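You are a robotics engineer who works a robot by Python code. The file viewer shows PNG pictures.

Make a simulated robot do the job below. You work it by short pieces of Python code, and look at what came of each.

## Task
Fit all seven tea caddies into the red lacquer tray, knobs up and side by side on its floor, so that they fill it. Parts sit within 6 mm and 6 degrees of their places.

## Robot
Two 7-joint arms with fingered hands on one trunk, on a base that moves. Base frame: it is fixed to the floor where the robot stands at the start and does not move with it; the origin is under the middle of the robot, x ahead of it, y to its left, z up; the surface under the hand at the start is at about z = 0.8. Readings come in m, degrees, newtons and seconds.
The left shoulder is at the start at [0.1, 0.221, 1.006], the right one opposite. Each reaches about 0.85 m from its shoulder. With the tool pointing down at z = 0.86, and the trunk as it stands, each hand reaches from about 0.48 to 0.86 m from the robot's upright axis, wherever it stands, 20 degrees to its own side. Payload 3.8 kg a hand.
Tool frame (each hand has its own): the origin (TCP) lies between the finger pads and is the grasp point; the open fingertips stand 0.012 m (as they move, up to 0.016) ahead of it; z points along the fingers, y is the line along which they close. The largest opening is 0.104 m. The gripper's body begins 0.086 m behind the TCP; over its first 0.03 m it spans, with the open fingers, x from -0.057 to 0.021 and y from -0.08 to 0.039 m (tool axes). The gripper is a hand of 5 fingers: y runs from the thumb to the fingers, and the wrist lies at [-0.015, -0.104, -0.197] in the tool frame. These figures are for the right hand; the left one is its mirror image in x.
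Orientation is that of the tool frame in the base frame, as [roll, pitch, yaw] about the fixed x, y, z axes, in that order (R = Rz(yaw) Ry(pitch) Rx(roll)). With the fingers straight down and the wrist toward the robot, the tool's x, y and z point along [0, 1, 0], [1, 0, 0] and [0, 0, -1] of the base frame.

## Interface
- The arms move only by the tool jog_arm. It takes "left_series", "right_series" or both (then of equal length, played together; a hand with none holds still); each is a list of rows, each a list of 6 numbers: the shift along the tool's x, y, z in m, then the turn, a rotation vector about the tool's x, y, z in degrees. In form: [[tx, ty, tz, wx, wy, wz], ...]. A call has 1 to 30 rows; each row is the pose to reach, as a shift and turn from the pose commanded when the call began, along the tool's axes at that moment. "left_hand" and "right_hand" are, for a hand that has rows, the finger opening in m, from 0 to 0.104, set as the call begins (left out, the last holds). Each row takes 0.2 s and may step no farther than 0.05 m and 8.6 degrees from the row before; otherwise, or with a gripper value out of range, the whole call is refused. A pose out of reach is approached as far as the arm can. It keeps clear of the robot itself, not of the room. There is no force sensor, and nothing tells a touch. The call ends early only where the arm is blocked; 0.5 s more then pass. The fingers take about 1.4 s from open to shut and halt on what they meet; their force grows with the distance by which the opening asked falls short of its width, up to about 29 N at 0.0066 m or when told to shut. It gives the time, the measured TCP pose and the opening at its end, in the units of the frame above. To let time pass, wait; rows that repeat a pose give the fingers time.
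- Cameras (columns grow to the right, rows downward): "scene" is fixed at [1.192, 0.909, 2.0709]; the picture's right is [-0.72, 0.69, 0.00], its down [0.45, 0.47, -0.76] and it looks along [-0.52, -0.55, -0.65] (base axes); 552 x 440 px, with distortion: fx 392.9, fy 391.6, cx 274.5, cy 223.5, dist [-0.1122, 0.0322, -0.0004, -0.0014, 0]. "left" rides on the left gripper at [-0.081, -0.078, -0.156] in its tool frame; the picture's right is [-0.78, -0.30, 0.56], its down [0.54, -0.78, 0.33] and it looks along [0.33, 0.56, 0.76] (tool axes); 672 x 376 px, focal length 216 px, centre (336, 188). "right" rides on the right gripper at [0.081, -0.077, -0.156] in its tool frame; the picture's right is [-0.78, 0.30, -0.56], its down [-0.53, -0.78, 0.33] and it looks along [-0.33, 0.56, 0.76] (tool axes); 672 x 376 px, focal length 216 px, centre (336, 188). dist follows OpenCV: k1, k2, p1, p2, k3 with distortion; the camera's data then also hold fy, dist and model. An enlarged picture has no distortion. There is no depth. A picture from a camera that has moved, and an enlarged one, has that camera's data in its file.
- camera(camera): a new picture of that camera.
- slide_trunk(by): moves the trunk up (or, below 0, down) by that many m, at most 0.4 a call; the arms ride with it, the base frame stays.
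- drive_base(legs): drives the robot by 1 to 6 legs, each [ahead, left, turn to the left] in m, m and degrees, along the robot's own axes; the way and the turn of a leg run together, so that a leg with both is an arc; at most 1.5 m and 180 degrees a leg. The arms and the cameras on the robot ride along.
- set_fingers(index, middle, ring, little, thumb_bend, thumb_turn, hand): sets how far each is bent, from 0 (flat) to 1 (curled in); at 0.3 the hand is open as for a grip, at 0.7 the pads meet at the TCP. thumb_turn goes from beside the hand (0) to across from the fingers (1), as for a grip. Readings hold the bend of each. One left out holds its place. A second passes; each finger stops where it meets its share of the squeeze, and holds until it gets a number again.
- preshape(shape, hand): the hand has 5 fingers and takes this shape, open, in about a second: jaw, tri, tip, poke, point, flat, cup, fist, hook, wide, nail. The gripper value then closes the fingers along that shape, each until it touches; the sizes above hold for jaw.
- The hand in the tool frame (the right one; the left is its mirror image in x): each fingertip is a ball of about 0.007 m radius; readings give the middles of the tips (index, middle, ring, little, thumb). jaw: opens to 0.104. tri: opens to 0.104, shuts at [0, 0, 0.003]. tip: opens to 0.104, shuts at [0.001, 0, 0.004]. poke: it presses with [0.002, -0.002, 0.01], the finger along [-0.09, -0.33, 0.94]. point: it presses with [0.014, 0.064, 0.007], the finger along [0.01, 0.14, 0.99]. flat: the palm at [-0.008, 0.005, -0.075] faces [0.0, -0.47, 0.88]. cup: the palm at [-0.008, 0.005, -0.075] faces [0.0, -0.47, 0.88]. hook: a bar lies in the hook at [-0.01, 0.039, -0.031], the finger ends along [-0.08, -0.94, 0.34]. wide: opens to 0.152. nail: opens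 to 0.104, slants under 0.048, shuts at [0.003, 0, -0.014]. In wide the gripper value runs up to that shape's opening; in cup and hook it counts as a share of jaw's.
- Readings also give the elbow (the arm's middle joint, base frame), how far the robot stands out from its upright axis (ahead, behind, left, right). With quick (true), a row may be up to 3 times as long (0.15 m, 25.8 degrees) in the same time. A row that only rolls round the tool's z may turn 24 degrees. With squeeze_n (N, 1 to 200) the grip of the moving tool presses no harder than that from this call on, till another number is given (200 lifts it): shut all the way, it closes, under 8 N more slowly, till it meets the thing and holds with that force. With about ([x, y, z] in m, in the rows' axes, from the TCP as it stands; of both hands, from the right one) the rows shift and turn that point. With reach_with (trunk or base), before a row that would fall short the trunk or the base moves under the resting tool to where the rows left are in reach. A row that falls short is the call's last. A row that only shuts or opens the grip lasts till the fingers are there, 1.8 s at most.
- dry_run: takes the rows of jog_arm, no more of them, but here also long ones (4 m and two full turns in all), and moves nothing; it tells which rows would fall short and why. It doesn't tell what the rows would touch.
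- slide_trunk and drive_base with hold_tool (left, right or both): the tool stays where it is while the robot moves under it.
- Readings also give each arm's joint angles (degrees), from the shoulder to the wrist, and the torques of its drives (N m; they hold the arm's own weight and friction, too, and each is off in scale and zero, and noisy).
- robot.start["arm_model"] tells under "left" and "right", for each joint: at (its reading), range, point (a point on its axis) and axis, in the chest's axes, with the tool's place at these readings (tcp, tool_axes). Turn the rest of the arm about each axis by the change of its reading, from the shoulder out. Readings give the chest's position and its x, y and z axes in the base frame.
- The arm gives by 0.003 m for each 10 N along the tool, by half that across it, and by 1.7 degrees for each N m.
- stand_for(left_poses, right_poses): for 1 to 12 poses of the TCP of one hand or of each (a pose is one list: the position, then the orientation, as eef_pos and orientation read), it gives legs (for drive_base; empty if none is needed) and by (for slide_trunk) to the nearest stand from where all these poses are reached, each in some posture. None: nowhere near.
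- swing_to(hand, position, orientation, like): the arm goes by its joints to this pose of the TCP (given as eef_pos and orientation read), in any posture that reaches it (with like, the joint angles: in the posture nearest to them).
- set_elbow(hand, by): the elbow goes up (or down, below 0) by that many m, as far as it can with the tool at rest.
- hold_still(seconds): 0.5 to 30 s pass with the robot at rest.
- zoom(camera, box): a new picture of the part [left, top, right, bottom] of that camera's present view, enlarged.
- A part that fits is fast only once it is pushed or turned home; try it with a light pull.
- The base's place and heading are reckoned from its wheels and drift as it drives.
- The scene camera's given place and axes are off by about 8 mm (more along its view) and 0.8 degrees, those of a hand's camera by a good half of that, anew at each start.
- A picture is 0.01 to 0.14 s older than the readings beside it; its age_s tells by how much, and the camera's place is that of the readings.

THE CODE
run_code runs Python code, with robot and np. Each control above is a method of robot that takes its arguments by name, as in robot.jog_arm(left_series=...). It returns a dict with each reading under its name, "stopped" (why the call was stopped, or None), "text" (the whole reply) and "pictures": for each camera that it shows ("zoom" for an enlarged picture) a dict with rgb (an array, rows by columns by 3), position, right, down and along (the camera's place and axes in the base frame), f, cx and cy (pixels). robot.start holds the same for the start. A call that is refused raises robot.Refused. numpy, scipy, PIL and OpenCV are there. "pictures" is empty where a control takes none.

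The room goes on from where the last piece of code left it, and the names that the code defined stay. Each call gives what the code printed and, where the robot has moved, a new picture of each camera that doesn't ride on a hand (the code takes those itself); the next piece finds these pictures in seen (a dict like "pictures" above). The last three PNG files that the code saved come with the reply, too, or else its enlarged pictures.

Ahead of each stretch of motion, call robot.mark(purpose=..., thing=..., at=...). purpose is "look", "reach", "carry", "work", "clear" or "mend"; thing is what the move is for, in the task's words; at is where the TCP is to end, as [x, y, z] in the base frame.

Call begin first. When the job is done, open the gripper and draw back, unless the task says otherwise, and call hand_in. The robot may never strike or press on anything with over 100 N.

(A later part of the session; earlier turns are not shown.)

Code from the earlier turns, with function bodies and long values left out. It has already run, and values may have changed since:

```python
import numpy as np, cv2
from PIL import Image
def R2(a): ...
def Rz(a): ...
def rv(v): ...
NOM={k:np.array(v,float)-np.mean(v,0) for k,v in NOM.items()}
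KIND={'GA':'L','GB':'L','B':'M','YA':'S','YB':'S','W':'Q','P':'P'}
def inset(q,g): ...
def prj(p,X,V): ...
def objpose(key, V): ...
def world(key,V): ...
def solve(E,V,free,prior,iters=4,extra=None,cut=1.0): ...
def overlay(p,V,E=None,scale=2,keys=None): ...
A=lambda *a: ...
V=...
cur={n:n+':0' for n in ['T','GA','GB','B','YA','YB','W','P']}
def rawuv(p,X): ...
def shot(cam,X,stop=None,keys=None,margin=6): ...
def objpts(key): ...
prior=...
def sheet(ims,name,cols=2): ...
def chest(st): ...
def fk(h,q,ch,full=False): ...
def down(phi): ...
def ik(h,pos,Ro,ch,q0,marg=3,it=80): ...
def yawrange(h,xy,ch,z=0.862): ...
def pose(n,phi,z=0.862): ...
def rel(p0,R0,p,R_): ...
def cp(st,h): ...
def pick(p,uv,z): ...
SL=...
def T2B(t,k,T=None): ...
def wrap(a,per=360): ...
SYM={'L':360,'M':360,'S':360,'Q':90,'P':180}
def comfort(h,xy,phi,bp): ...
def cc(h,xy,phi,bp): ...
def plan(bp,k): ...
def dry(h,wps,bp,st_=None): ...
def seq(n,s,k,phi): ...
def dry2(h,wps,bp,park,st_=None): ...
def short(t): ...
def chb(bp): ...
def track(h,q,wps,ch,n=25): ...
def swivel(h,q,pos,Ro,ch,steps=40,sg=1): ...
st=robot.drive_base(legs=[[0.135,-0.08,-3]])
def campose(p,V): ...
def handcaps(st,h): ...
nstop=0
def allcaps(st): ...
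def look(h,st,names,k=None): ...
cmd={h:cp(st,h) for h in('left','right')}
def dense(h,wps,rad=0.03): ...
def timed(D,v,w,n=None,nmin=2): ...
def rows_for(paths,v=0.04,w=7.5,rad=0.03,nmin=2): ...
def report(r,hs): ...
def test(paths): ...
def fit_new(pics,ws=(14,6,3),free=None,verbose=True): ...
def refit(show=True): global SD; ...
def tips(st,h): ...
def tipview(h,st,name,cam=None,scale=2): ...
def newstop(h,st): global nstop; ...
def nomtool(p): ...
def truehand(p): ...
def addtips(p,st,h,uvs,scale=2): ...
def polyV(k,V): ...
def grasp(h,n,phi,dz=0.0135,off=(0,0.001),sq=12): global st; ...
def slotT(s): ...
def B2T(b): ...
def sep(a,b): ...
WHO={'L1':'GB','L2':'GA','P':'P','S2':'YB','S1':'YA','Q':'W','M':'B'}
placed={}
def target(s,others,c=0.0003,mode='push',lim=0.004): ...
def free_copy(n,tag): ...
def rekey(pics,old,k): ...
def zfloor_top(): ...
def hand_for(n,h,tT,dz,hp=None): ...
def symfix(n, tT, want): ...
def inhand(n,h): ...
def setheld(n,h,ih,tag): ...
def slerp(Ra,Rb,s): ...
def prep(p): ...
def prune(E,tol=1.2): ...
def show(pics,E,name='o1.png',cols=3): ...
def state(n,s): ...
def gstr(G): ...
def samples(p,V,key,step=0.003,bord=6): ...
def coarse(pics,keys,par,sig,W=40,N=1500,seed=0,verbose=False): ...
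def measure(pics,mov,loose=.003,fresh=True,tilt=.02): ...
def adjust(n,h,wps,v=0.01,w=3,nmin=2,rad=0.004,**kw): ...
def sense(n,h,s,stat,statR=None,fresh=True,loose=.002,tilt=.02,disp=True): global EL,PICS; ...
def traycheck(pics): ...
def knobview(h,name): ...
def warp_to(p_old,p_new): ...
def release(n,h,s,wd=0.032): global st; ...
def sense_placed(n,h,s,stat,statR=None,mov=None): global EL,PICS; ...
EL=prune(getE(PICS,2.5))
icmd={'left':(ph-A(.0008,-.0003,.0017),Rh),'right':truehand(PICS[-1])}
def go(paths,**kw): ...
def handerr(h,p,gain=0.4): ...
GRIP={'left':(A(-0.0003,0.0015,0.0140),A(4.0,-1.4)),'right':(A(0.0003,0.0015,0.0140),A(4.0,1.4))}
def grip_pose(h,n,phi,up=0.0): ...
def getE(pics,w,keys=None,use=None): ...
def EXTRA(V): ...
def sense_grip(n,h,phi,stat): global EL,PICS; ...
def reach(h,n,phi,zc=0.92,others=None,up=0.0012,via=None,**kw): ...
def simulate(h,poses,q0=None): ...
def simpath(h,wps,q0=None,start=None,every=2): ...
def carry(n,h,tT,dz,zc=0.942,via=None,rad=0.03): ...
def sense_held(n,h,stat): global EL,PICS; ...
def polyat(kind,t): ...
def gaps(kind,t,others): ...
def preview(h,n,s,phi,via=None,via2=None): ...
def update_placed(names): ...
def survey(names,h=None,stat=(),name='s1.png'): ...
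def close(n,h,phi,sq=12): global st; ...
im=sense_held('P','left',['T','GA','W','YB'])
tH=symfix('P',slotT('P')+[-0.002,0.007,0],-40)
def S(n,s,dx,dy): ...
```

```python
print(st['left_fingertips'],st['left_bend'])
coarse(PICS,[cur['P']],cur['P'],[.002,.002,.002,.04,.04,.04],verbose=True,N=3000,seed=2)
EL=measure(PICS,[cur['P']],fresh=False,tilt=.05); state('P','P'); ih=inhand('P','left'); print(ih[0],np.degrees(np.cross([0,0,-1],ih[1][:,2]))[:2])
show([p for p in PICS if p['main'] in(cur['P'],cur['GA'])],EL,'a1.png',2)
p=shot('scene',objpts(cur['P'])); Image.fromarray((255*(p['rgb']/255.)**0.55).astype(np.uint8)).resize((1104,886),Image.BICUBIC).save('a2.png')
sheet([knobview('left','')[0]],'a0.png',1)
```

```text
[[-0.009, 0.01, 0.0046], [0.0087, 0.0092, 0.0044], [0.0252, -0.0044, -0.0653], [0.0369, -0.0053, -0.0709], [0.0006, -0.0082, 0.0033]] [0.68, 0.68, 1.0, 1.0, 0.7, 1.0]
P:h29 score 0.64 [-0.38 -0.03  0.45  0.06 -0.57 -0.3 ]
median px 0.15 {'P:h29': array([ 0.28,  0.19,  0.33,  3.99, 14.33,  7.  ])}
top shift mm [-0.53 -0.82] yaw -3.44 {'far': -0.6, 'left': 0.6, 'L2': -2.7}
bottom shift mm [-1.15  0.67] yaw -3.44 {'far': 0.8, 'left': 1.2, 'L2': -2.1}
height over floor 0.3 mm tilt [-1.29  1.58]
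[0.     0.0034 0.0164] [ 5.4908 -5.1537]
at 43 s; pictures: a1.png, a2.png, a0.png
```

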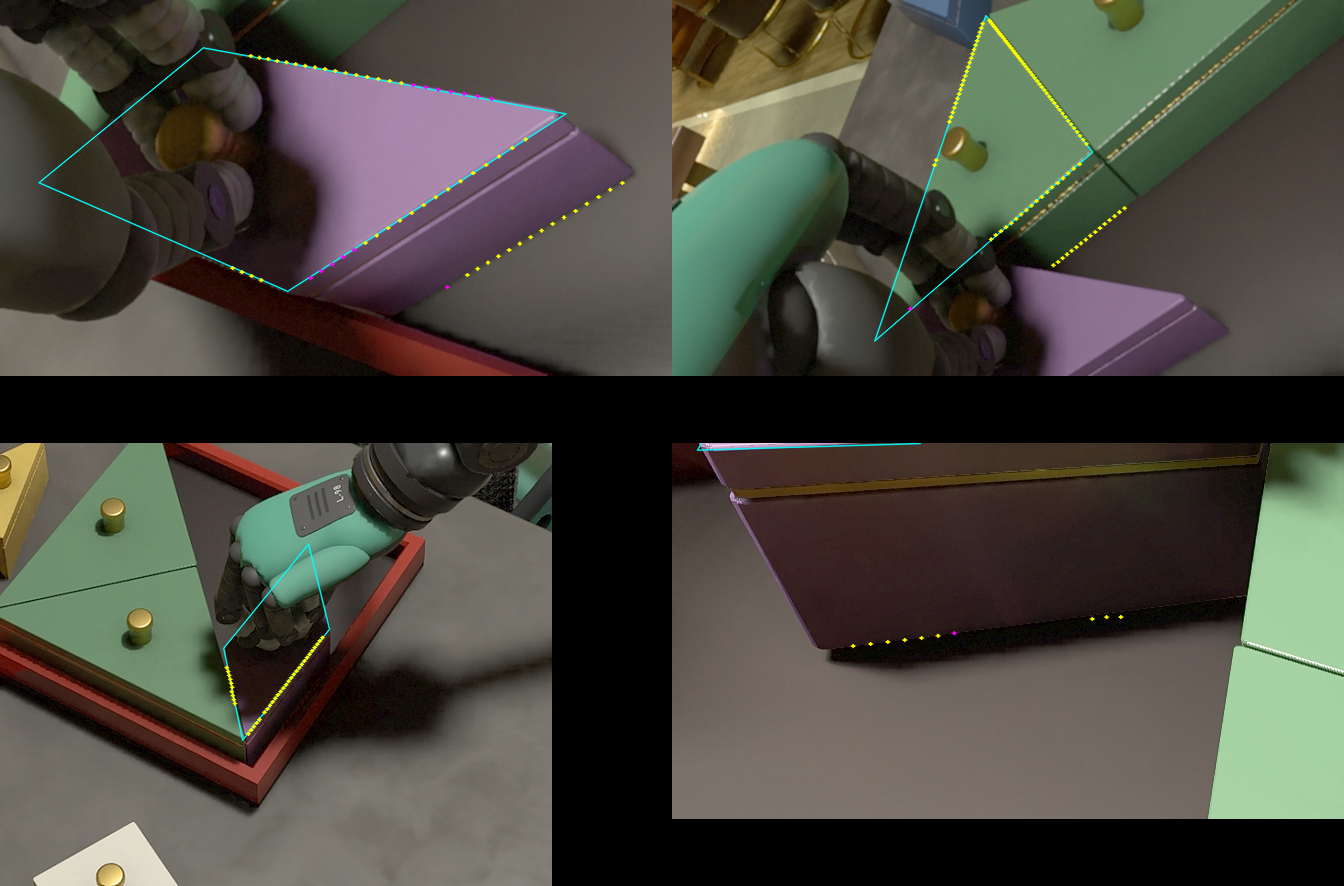

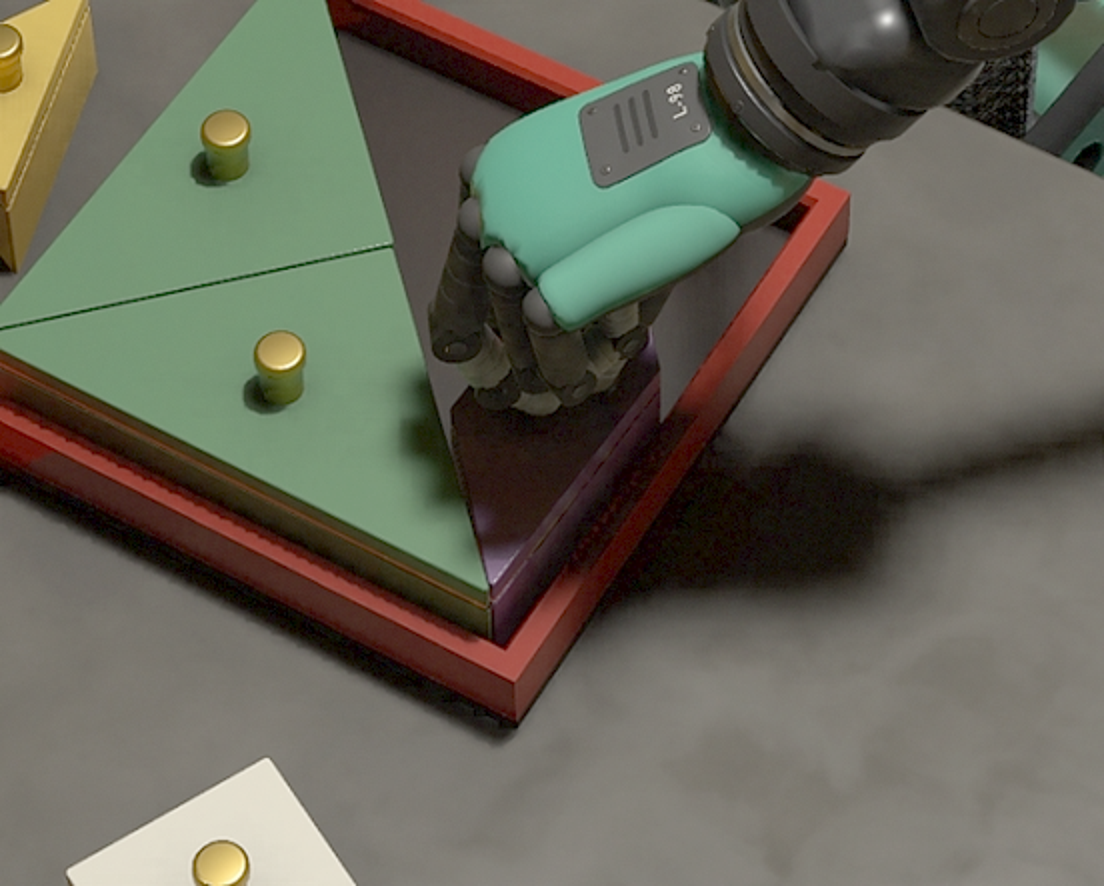

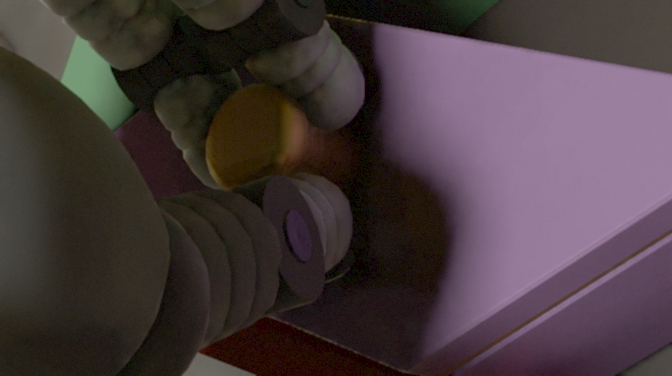

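```python
def drop_ambiguous(E,key,tol=7):
    out=[]
    for e in E:
        if e['key']==key and e['nm']=='top':
            p=e['p']; bad=np.zeros(len(e['s']),bool); mmpx=np.linalg.norm(objpose(key,V)[0]-p['position'])/p['f']*1000
            for k2 in p['keys']:
                if k2==key or not k2.split(':')[1].startswith('t'): continue
                Q=world(k2,V)['top']; c,Rc=campose(p,V)
                if (((Q-c)@Rc[:,2])<0.02).any(): continue
                uv=prj(p,Q,V)
                for i in range(len(uv)):
                    a,b=uv[i],uv[(i+1)%len(uv)]; d=(b-a)/np.linalg.norm(b-a); n=np.array([d[1],-d[0]]); s=(e['uv']-a)@d
                    bad|=(np.abs((e['uv']-a)@n)<max(2.0,0.8/mmpx))&(s>0)&(s<np.linalg.norm(b-a))&(np.abs(e['n']@n)>0.98)
            if (~bad).sum()<3 or bad.mean()>0.5: continue
            e=dict(e,s=e['s'][~bad],uv=e['uv'][~bad],n=e['n'][~bad])
        out.append(e)
    return out
k=cur['P']; pr={k:(V[k].copy(),[.003]*3+[.05]*3)}
for w in (6,5,4,3,2.5):
    E=drop_ambiguous(getE(PICS,w,[k]),k); sd,med=solve(E,V,[k],pr,iters=3,cut=1.0)
print(med,sd); state('P','P'); ih=inhand('P','left'); print(ih[0],np.degrees(np.cross([0,0,-1],ih[1][:,2]))[:2])
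show([p for p in PICS if p['main']==k],E,'a1.png',2)
```

```text
0.2132342228878911 {'P:h29': array([0.0003, 0.0001, 0.0003, 0.0029, 0.0053, 0.0064])}
top shift mm [-0.14 -0.2 ] yaw -2.83 {'far': 0.2, 'left': 0.5, 'L2': -1.2}
bottom shift mm [-0.63  0.67] yaw -2.83 {'far': 1.1, 'left': 1.0, 'L2': -1.0}
height over floor 1.5 mm tilt [-0.92  0.88]
[-0.0001  0.0028  0.0152] [ 5.1118 -4.4546]
at 43 s; pictures: a1.png
```

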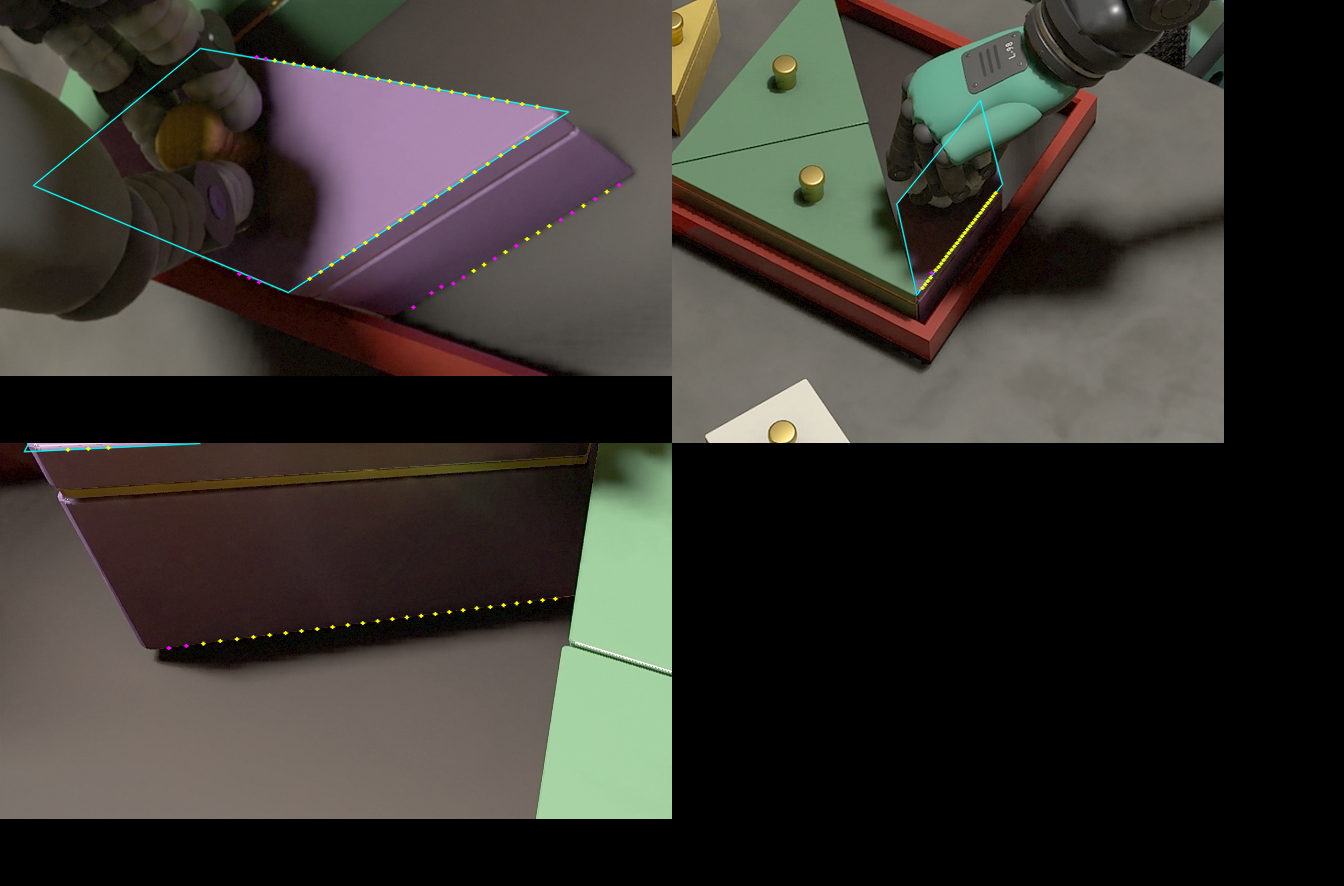

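```python
def measure(pics,mov,loose=.003,fresh=True,tilt=.02):
    stops=sorted({p['stop'] for p in pics if p.get('stop')}); stat=[p['main'] for p in pics if p['main'] not in mov]
    pr=dict(prior)
    for k in stops: pr[k]=(np.zeros(6),[.004]*3+[.008]*3)
    for k in mov: pr[k]=(V[k].copy(),[loose,loose,loose,.04,tilt,tilt] if len(V[k])==6 else [loose,loose,.03])
    if fresh:
        for k in stops:
            V[k]=np.zeros(6); coarse([p for p in pics if p.get('stop')==k],stat,k,[.0025]*3+[.005]*3)
        for k in mov: coarse(pics,[k],k,pr[k][1],verbose=True)
    def GE(w):
        E=getE(pics,w)
        for k in mov:
            if len(V[k])==6: E=drop_ambiguous(E,k)
        return E
    for w in (3,3,2.5,2):
        E=GE(w); solve(E,V,stops+mov,pr,iters=2,cut=0.7)
        E=prune(E); sd,med=solve(E,V,stops+mov,pr,iters=2,cut=0.7)
    print('median px %.2f'%med,{k:(sd[k]*1000).round(2) for k in mov}); return E
if adjust('P','left',[(S('P','P',-0.2,-0.6),0.0015),(S('P','P',-0.3,-1.8),0.0007)],v=0.002,w=1.2):
    sense('P','left','P',['T','GB','GA','B'],['T','GB','YA','B'],disp=False,loose=.001); traycheck(PICS)
    show([p for p in PICS if p['main']==cur['P']],EL,'a1.png',2)
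```

```text
left pos [0.6008 0.2341 0.8673] err mm [ 0.6  0.2 -0.2] rot err [ 0.14 -0.04 -0.19] w 0.0036 elbow [0.2088, 0.4159, 0.9476] q [-31.2, 69.1, 64.9, 132.7, 87.5, -66.8, -4.6]
clock 44.2 stopped None chest [0.1956, -0.0884, 1.0225]
P:h31 score 0.62 [-0.03 -0.61 -0.51 -0.56 -0.24 -0.13]
median px 0.15 {'P:h31': array([0.22, 0.16, 0.28, 2.71, 5.23, 4.52])}
top shift mm [-0.61 -1.62] yaw -1.14 {'far': -0.6, 'left': 1.7, 'L2': -0.5}
bottom shift mm [-0.73 -1.8 ] yaw -1.14 {'far': -0.7, 'left': 1.8, 'L2': -0.8}
height over floor 0.5 mm tilt [-0.08 -0.26]
hand - cmd mm [ 0.1  -0.59 -1.01] deg [ 0.15  0.   -0.14] | hand - icmd [ 0.18 -0.45 -1.47] [-0.04 -0.02 -0.25]
in hand [0.     0.0026 0.0144] tilt in tool [ 4.77 -4.51] bottom corners over floor [0.2 0.6 0.7 0.3]
tray moved mm [ 0.06 -0.03] deg 0.04
at 44 s; pictures: scene, a1.png
```

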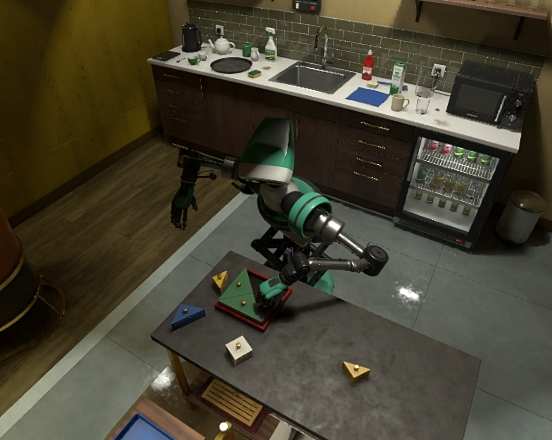

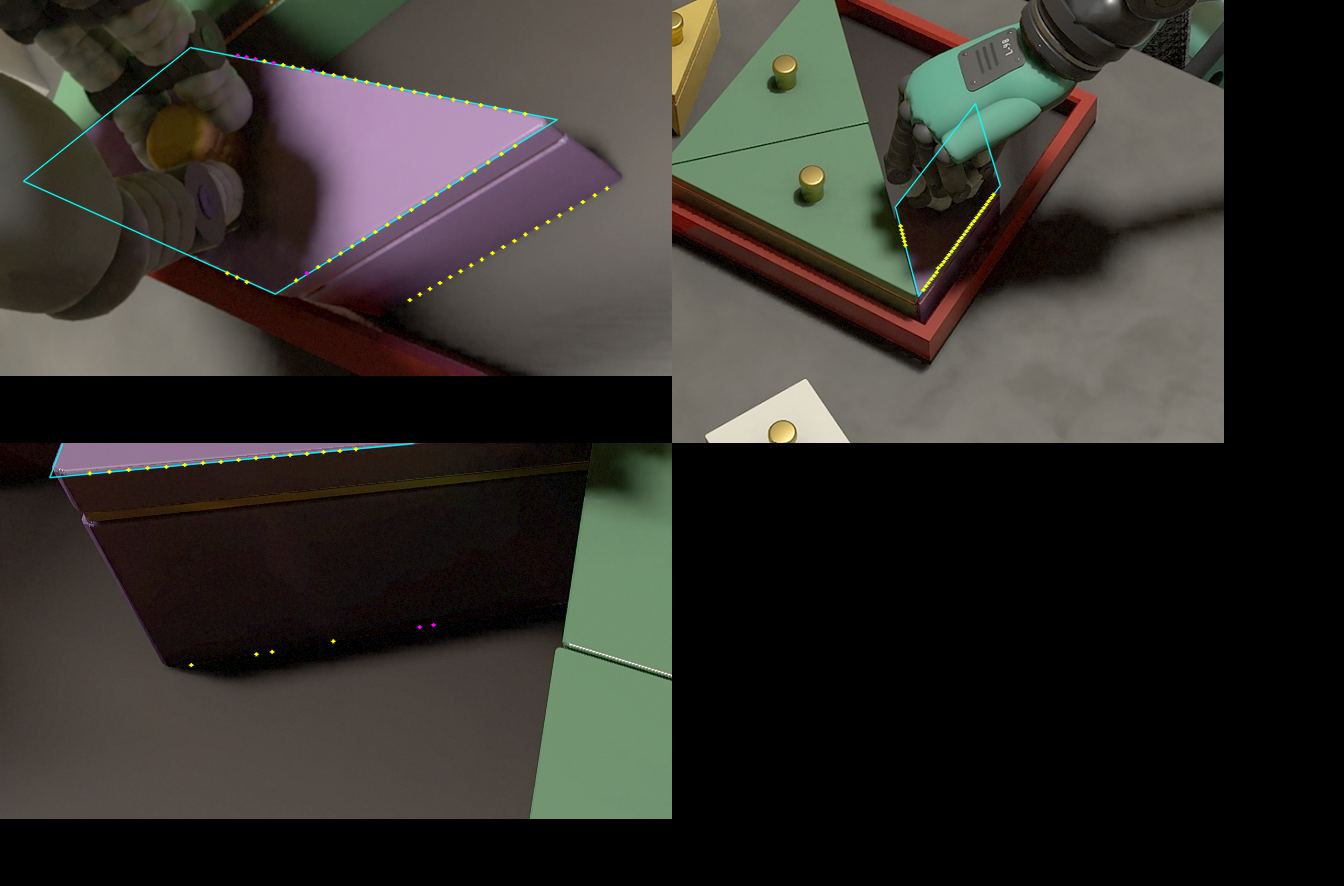

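```python
tS=S('P','P',-0.4,-1.8)+[0,0,np.radians(0.6)]
adjust('P','left',[(tS,0.0003),(tS,-0.0004)],v=0.002,w=1.5)
release('P','left','P')
sense_placed('P','left','P',['T','GB','B'],['T','YA','B'],mov=['P','GA'])
show([p for p in PICS if p['main'] in(cur['P'],)],EL,'a1.png',2)
```

```text
left pos [0.6023 0.2343 0.8672] err mm [1.9 0.9 1.6] rot err [-0.16 -0.26  0.11] w 0.0041 elbow [0.2088, 0.4159, 0.9476] q [-31.3, 69.1, 65.0, 133.3, 85.8, -66.8, -1.9]
clock 45.1 stopped None chest [0.1955, -0.0885, 1.0226]
left pos [0.602  0.2344 0.8671] err mm [1.6 1.  1.5] rot err [-0.16 -0.26  0.11] w 0.0343 elbow [0.2088, 0.4159, 0.9476] q [-31.3, 69.1, 65.0, 133.3, 85.8, -66.9, -1.9]
clock 46.8 stopped None chest [0.1954, -0.0884, 1.0225]
P:t33 score 0.49 [ 1.17 -0.11  0.14]
GA:t22 score 0.80 [0.04 0.2  0.01]
median px 0.15 {'P:t33': array([0.21, 0.17, 2.17]), 'GA:t22': array([0.09, 0.12, 1.54])}
hand - cmd mm [0.25 0.71 0.71] deg [-0.1  -0.18  0.24] | hand - icmd [ 0.36  0.44 -0.17] [-0.12 -0.2   0.09]
L1 [-1.48 -0.66] yaw 0.02 {'far': 0.9, 'near': 2.2, 'right': 0.0, 'L2': 0.2}
L2 [-1.91 -1.45] yaw -0.01 {'far': 0.1, 'right': -0.4, 'left': 3.4, 'L1': 0.2, 'P': -0.7}
P [-1.01 -3.29] yaw 0.85 {'far': -1.4, 'left': 1.4, 'L2': -0.7}
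tray moved mm [ 0.07 -0.03] deg 0.04
at 47 s; pictures: scene, a1.png
```

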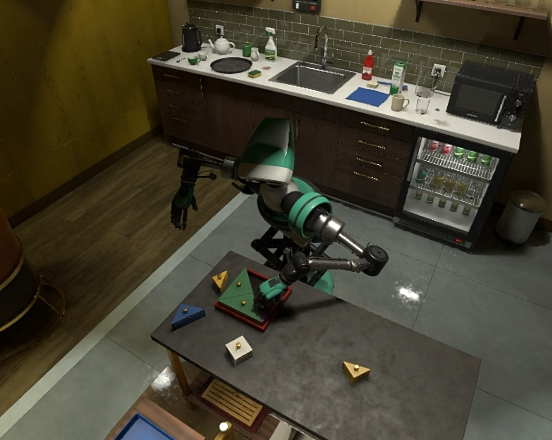

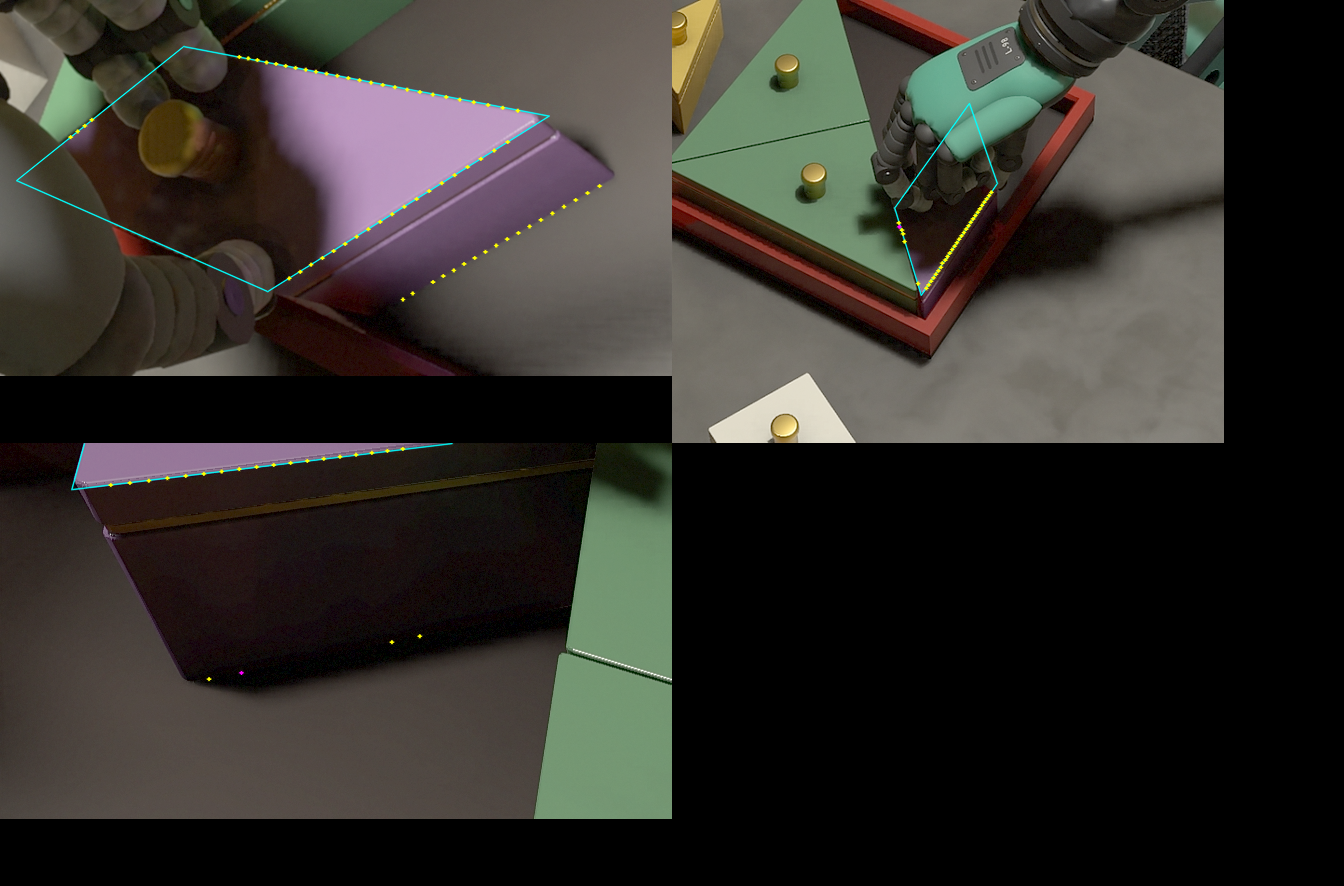

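```python
preview('left','YB','S2',40); preview('left','YB','S2',60)
```

```text
YB 40 > -60 every row is in reach
[-31.  70.  66. 133.  87. -68.  -2.] [0.211 0.415 0.951] edge dist 0.114 0.0
[-28.  66.  75. 126.  86. -79.   2.] [0.2   0.412 0.941] edge dist 0.125 0.0
[-29.  64.  79. 112.  77. -84.   6.] [0.19  0.409 0.936] edge dist 0.137 0.0
[-30.  70.  81.  91.  67. -83.  11.] [0.209 0.416 0.957] edge dist 0.116 0.0
[-32.  69.  74.  84.  64. -74.  14.] [0.205 0.415 0.953] edge dist 0.120 0.0
 carry
[-32.  69.  76.  83.  64. -75.  14.] [0.208 0.416 0.956] edge dist 0.117 0.0
[-29.  72.  83.  89.  70. -87.   6.] [0.217 0.419 0.964] edge dist 0.107 0.0
[-27.  68.  81. 105.  84. -89.  -4.] [0.206 0.414 0.949] edge dist 0.119 0.0
[-26.  71.  76. 115.  99. -88. -13.] [0.221 0.418 0.958] edge dist 0.104 0.0
[-26.  84.  70. 119. 114. -80. -23.] [0.265 0.423 0.999] edge dist 0.060 0.0
[-32.  83.  62. 124. 111. -70. -31.] [0.261 0.423 0.992] edge dist 0.064 0.0
YB 60 > -40 every row is in reach
[-29.  71.  69. 132.  90. -71.  -1.] [0.22  0.417 0.956] edge dist 0.105 0.0
[-28.  65.  76. 126.  81. -81.   9.] [0.195 0.41  0.938] edge dist 0.131 0.0
[-30.  64.  80. 114.  68. -85.  20.] [0.19  0.409 0.939] edge dist 0.136 0.0
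[-32.  71.  80.  94.  57. -87.  32.] [0.213 0.418 0.963] edge dist 0.111 0.0
[-34.  71.  73.  87.  53. -79.  39.] [0.211 0.417 0.961] edge dist 0.113 0.0
 carry
[-34.  71.  74.  87.  53. -81.  39.] [0.214 0.418 0.963] edge dist 0.110 0.0
[-30.  73.  82.  94.  59. -91.  29.] [0.219 0.419 0.968] edge dist 0.105 0.0
[-28.  68.  82. 111.  73. -91.  19.] [0.203 0.414 0.949] edge dist 0.122 0.0
[-26.  70.  78. 122.  87. -88.   9.] [0.213 0.416 0.953] edge dist 0.112 0.0
[-26.  80.  72. 127. 102. -79.  -0.] [0.253 0.423 0.989] edge dist 0.072 0.0
[-32.  78.  64. 131.  96. -68.  -5.] [0.244 0.422 0.979] edge dist 0.081 0.0
at 47 s; pictures: scene
```

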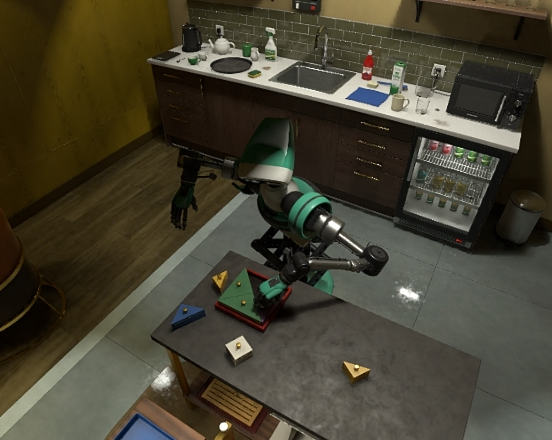

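```python
GRIP['left']=(A(-0.0003,0.0015,0.0140),A(4.6,-2.4))
if reach('left','YB',50,up=0.0003,left_hand=0.036): sense_grip('YB','left',50,['T','W','GA'])
ps,E=survey(['GA','GB','P'],'right',['YA','B'])
```

```text
left pos [0.563  0.6291 0.8574] err mm [ 0.7  1.1 -0.5] rot err [-0.23  0.2  -0.28] w 0.0362 elbow [0.1957, 0.4137, 0.9529] q [-34.6, 66.6, 73.6, 91.4, 53.4, -73.3, 29.5]
clock 50.7 stopped None chest [0.1957, -0.0877, 1.0235]
median px 0.26 {}
hand - cmd mm [ 0.38  1.23 -1.07] deg [-0.19  0.24 -0.26] | hand - icmd [ 0.38  1.23 -1.07] [-0.19  0.24 -0.26]
to go (tool axes) mm [-0.5 -1.1 -0.9] [-0.29 -0.04 -0.28]
GA:t22 score 0.85 [0.05 0.44 0.  ]
GB:t13 score 0.90 [0.14 0.13 0.  ]
P:t33 score 0.65 [ 1.19  0.4  -0.3 ]
median px 0.12 {'GA:t22': array([0.1 , 0.14, 2.15]), 'GB:t13': array([0.12, 0.11, 1.46]), 'P:t33': array([0.21, 0.17, 2.37])}
L1 [-1.48 -0.66] yaw 0.03 {'far': 0.9, 'near': 2.2, 'right': -0.0, 'L2': 0.2}
L2 [-1.88 -1.45] yaw 0.08 {'far': -0.1, 'right': -0.3, 'left': 3.4, 'L1': 0.2, 'P': -1.0}
P [-1.15 -3.51] yaw 0.94 {'far': -1.6, 'left': 1.5, 'L2': -1.0}
tray moved mm [ 0.05 -0.  ] deg 0.03
at 51 s; pictures: scene, g36.png, s1.png
```

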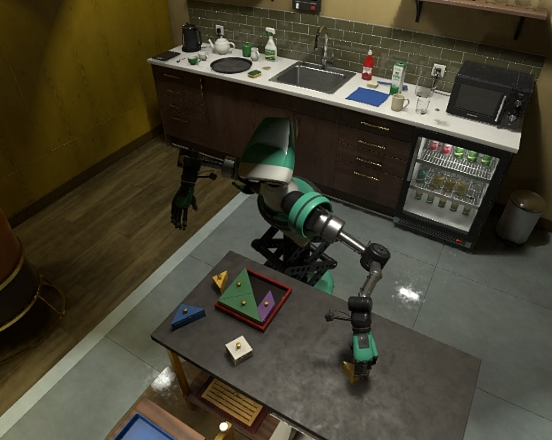

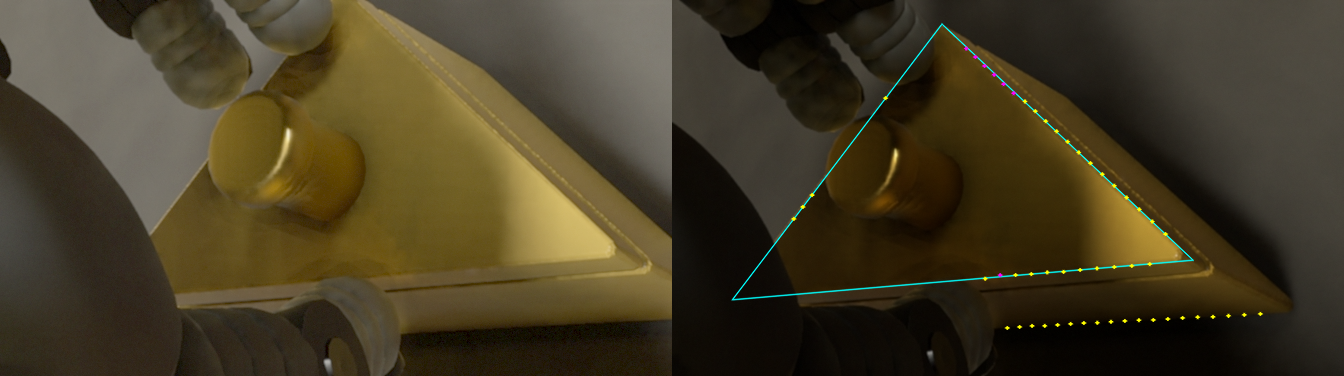

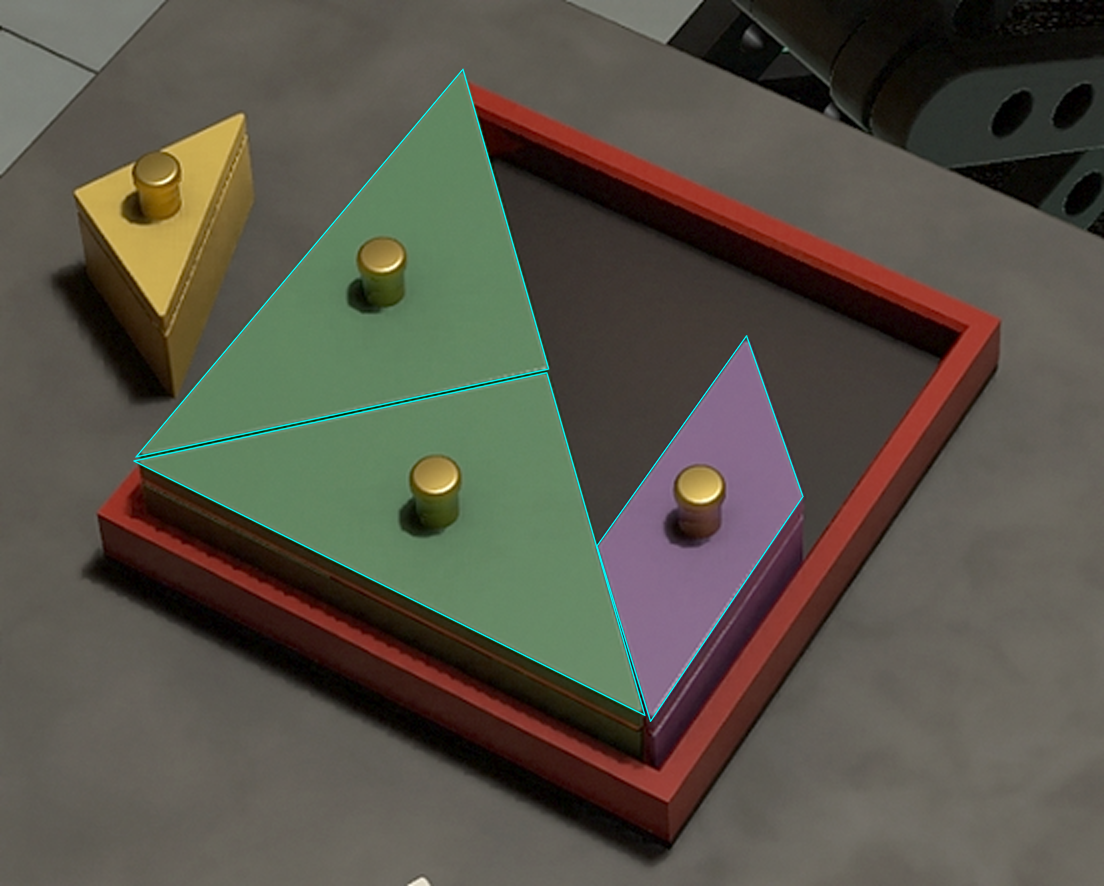

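```python
HI=0.1011
def polyat(kind,t): return inset(NOM[kind]*V['U'][0],0.0004)@R2(t[2]).T+t[:2]
def close(n,h,phi,sq=12,corr=True):
    global st
    p1,R1=grip_pose(h,n,phi)
    if corr and np.linalg.norm(p1-cmd[h][0])>0.0018:
        row=[float(x) for x in rel(*cmd[h],p1,R1)]; rows=[row]*7
        icmd[h]=(icmd[h][0]+icmd[h][1]@np.array(row[:3]),icmd[h][1]@rv(np.radians(row[3:]))); cmd[h]=(p1,R1)
    else: rows=[[0]*6]
    st=robot.jog_arm(**{h+'_series':rows,h+'_hand':0.0},squeeze_n=sq); report(st,[h])
    print('width',st[h+'_gripper_width'],st[h+'_fingertips'],st[h+'_bend'])
    free_copy(n,f'g{nstop}')
close('YB','left',50)
im=sense_held('YB','left',['T','W','GA'])
tH=symfix('YB',slotT('S2')+[-0.009,0.016,0],-100); print(gstr(gaps('S',tH,placed)))
if 0.002<st['left_gripper_width']<0.012 and carry('YB','left',tH,0.020):
    sense('YB','left','S2',['T','GB','GA','P'],['T','GB','YA','B'],loose=.002,tilt=.04,disp=False)
    sheet([im,knobview('left','')[0]],'a0.png'); show([p for p in PICS if p['main']==cur['YB']],EL,'a1.png',2)
```

```text
left pos [0.5637 0.6294 0.8577] err mm [1.  0.2 0.8] rot err [-0.11 -0.12  0.38] w 0.0054 elbow [0.1932, 0.4146, 0.9497] q [-34.5, 66.8, 73.6, 91.2, 53.3, -73.6, 29.8]
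clock 52.9 stopped None chest [0.1952, -0.0878, 1.0235]
width 0.0054 [[-0.0092, 0.01, 0.0056], [0.009, 0.0091, 0.0045], [0.025, -0.0062, -0.0629], [0.0362, -0.0074, -0.0677], [0.0, -0.0141, 0.0032]] [0.67, 0.68, 1.0, 1.0, 0.66, 1.0]
YB:g37 score 0.49 [0.96 1.01 1.78 1.19 1.51 0.21]
median px 0.22 {'YB:g37': array([0.64, 0.41, 1.24, 6.21, 7.83, 6.33])}
hand - cmd mm [ 1.04 -0.76 -0.6 ] deg [-0.17 -0.05  0.29] | hand - icmd [ 1.27 -0.03 -1.24] [-0.29  0.09  0.13]
in hand [0.0014 0.0014 0.0129] tilt in tool [ 4.15 -2.11] pose [0.5638 0.6315 0.8435 2.8693 0.0028 0.0023] was [0.5638 0.6302 2.8234]
{'L1': 7.2, 'L2': 8.1, 'P': 7.4}
left pos [0.5759 0.1741 0.8856] err mm [1.2 1.1 0.9] rot err [ 0.37 -0.22 -0.01] w 0.0053 elbow [0.2356, 0.4212, 0.9705] q [-30.3, 75.8, 65.8, 132.4, 105.2, -68.7, -19.8]
clock 57.6 stopped None chest [0.1948, -0.0884, 1.0208]
YB:h38 score 0.64 [-1.32 -0.54 -0.76  1.61 -0.54 -0.5 ]
median px 0.15 {'YB:h38': array([0.12, 0.16, 0.23, 2.6 , 8.36, 5.84])}
top shift mm [-9.61 18.92] yaw 3.62 {'L1': 7.5, 'L2': 9.5, 'P': 6.2}
bottom shift mm [-10.19  17.93] yaw 3.62 {'L1': 6.4, 'L2': 8.4, 'P': 6.8}
height over floor 18.9 mm tilt [-0.36 -1.41]
hand - cmd mm [-0.72  0.04 -0.75] deg [ 0.37 -0.05 -0.01] | hand - icmd [-0.72  0.04 -0.75] [ 0.37 -0.05 -0.01]
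in hand [-0.0011  0.0014  0.0132] tilt in tool [ 2.75 -1.46] bottom corners over floor [19.4 19.7 17.7]
at 58 s; pictures: scene, a0.png, a1.png
```

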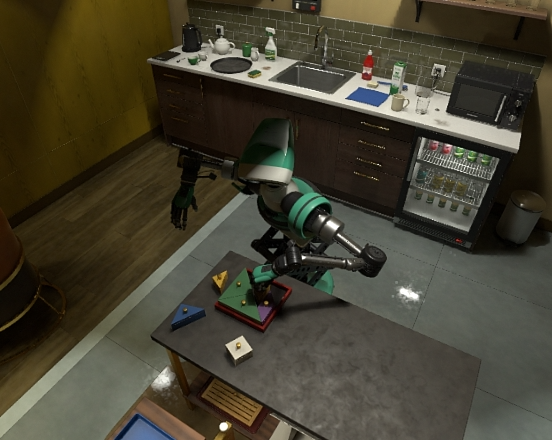

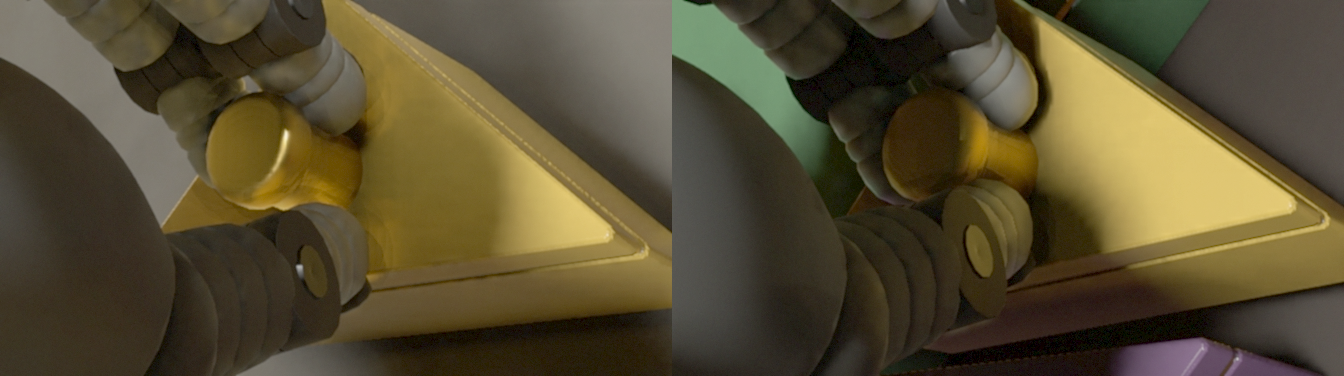

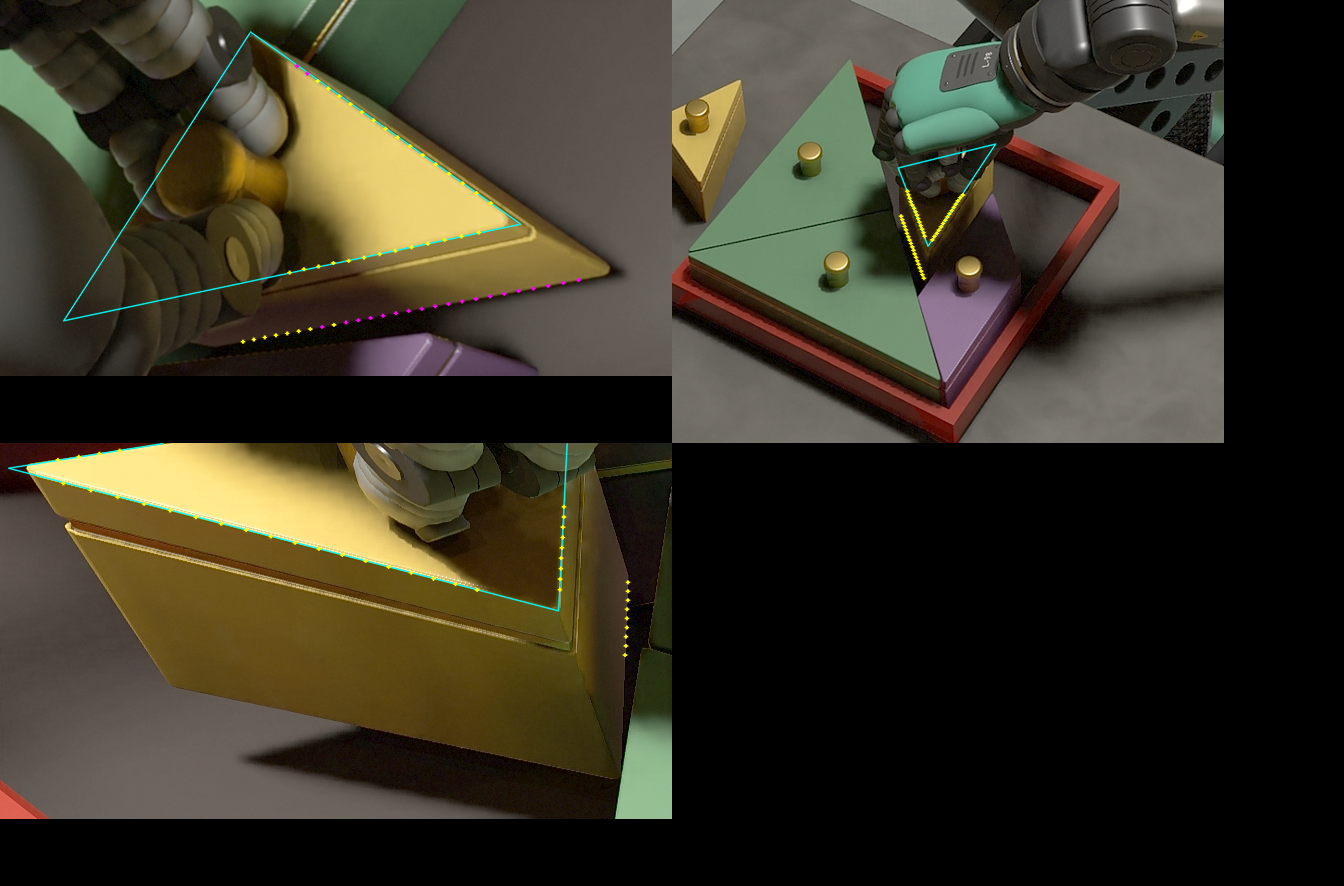

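```python
tF=target('S2',placed,c=0.0); print((tF-slotT('S2'))*1000,gstr(gaps('S',tF,placed)))
tA=tF+[-0.0012,0.0028,0]; print(gstr(gaps('S',tA,placed)))
if adjust('YB','left',[(S('YB','S2',-6,11),0.006),(symfix('YB',tA,0),0.0022)],v=0.007):
    sense('YB','left','S2',['T','GB','GA','P'],['T','GB','YA','B'],loose=.0012,disp=False); traycheck(PICS)
    show([p for p in PICS if p['main']==cur['YB']],EL,'a1.png',2)
```

```text
[-1.5566 -1.6771  0.    ] {'L1': 1.5, 'L2': 0.8, 'P': -0.0}
{'L1': 1.1, 'L2': 2.0, 'P': 1.2}
left pos [0.5903 0.1849 0.8664] err mm [ 0.7  0.3 -0.8] rot err [-0.41  0.17  0.26] w 0.0053 elbow [0.2505, 0.4211, 0.9772] q [-31.1, 78.9, 62.2, 126.6, 107.9, -67.6, -27.1]
clock 59.3 stopped None chest [0.1948, -0.0883, 1.0207]
YB:h40 score 0.68 [-0.15 -0.01 -1.09  0.17 -0.53  0.84]
median px 0.14 {'YB:h40': array([0.12, 0.13, 0.23, 3.34, 6.24, 6.7 ])}
top shift mm [-2.78  1.32] yaw 0.45 {'L1': 1.1, 'L2': 2.0, 'P': 1.6}
bottom shift mm [-2.91  1.68] yaw 0.45 {'L1': 1.2, 'L2': 2.2, 'P': 1.7}
height over floor 1.1 mm tilt [-0.28  0.39]
hand - cmd mm [-0.36 -0.11 -0.78] deg [-0.28  0.2   0.25] | hand - icmd [-0.78 -0.02 -1.18] [-0.06  0.17  0.25]
in hand [-0.0008  0.0015  0.0135] tilt in tool [ 2.86 -1.62] bottom corners over floor [1.2 0.7 1.5]
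tray moved mm [ 0.06 -0.04] deg 0.04
at 59 s; pictures: scene, a1.png
```

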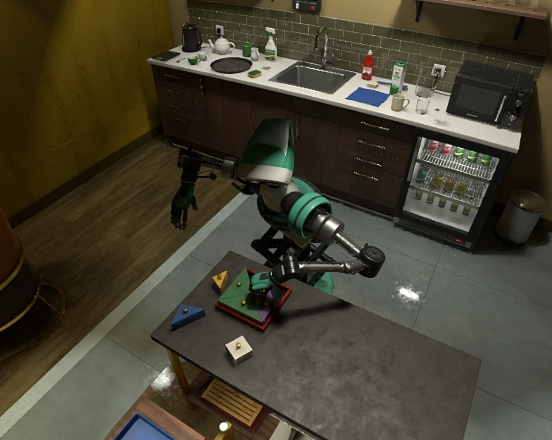

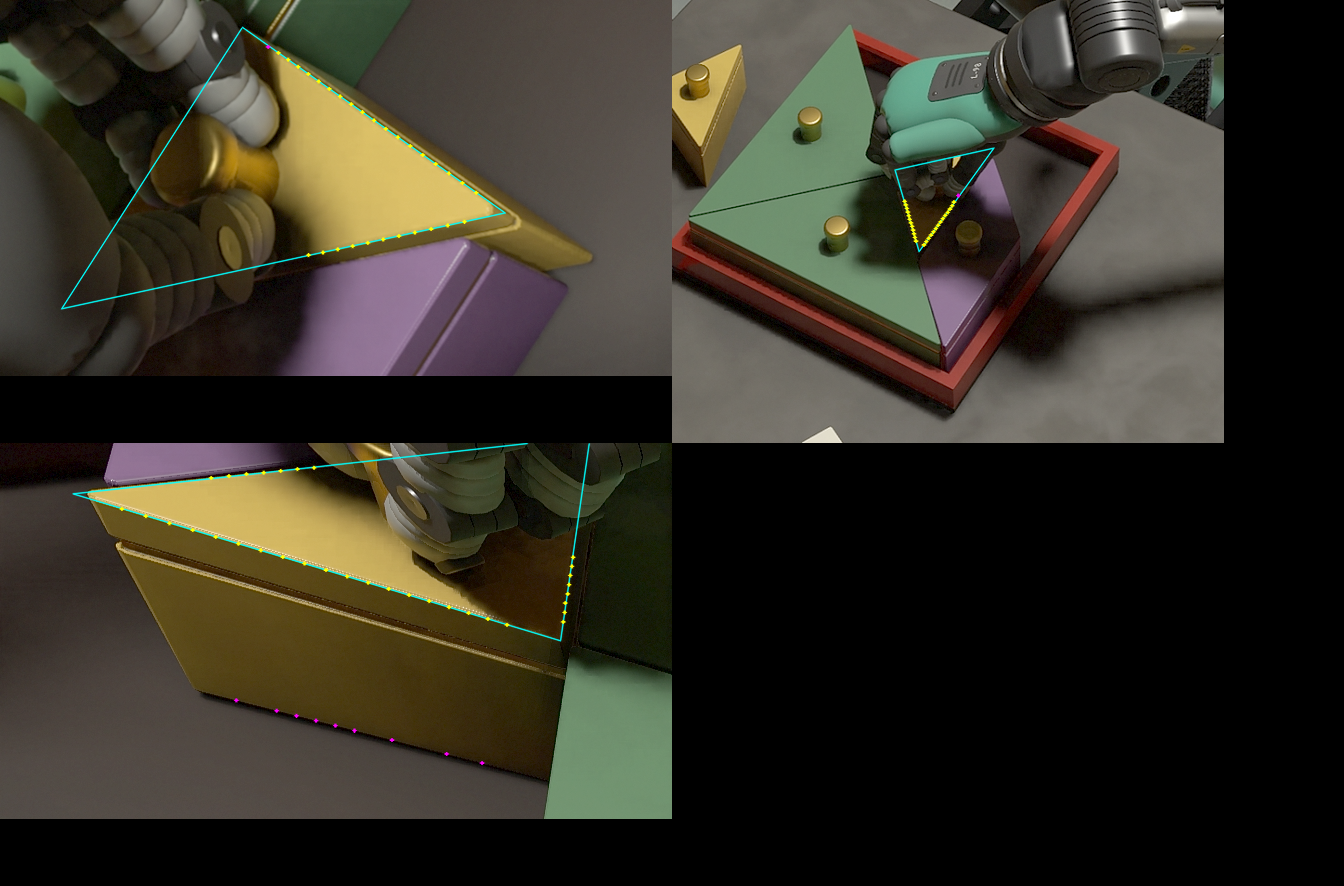

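```python
tS=S('YB','S2',0.6,-4.4); print(gstr(gaps('S',tS,placed)))
adjust('YB','left',[(tS,0.0011),(tS,-0.0003)],v=0.0025,w=1.5)
release('YB','left','S2')
sense_placed('YB','left','S2',['T','GB','GA'],['T','GB','YA','B'],mov=['YB','P'])
show([p for p in PICS if p['main'] in(cur['YB'],)],EL,'a1.png',2)
```

```text
{'L1': 4.9, 'L2': 0.4, 'P': -2.1}
left pos [0.5961 0.1895 0.8657] err mm [2.4 0.2 0.7] rot err [ 0.09 -0.04 -0.14] w 0.0045 elbow [0.2503, 0.4229, 0.9802] q [-30.9, 79.4, 61.8, 125.2, 108.2, -67.5, -28.9]
clock 60.3 stopped None chest [0.1947, -0.0884, 1.0208]
left pos [0.5975 0.1907 0.8671] err mm [3.8 1.4 2.1] rot err [ 0.18  0.02 -0.04] w 0.0348 elbow [0.2507, 0.4234, 0.9795] q [-30.9, 79.6, 61.9, 125.1, 108.2, -67.8, -28.7]
clock 62.8 stopped None chest [0.1944, -0.0884, 1.0207]
YB:t42 score 0.62 [0.69 0.17 0.05]
P:t33 score 0.61 [-0.42  1.34 -0.96]
median px 0.18 {'YB:t42': array([0.11, 0.13, 3.31]), 'P:t33': array([0.16, 0.14, 1.93])}
hand - cmd mm [0.72 1.   1.57] deg [ 0.37  0.27 -0.03] | hand - icmd [0.23 1.   0.86] [0.33 0.37 0.12]
L1 [-1.48 -0.66] yaw 0.03 {'far': 1.6, 'near': 3.0, 'right': 0.2, 'L2': 1.0, 'S2': 5.3}
L2 [-1.88 -1.45] yaw 0.08 {'far': 0.2, 'right': 0.5, 'left': 4.1, 'L1': 1.0, 'P': 0.3, 'S2': -0.2}
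P [ 0.72 -3.37] yaw -0.75 {'far': -1.4, 'left': 0.7, 'L2': 0.3, 'S2': 0.8}
S2 [ 0.61 -5.01] yaw -0.28 {'L1': 5.3, 'L2': -0.2, 'P': 0.8}
tray moved mm [ 0.06 -0.03] deg 0.04
at 63 s; pictures: scene, a1.png
```

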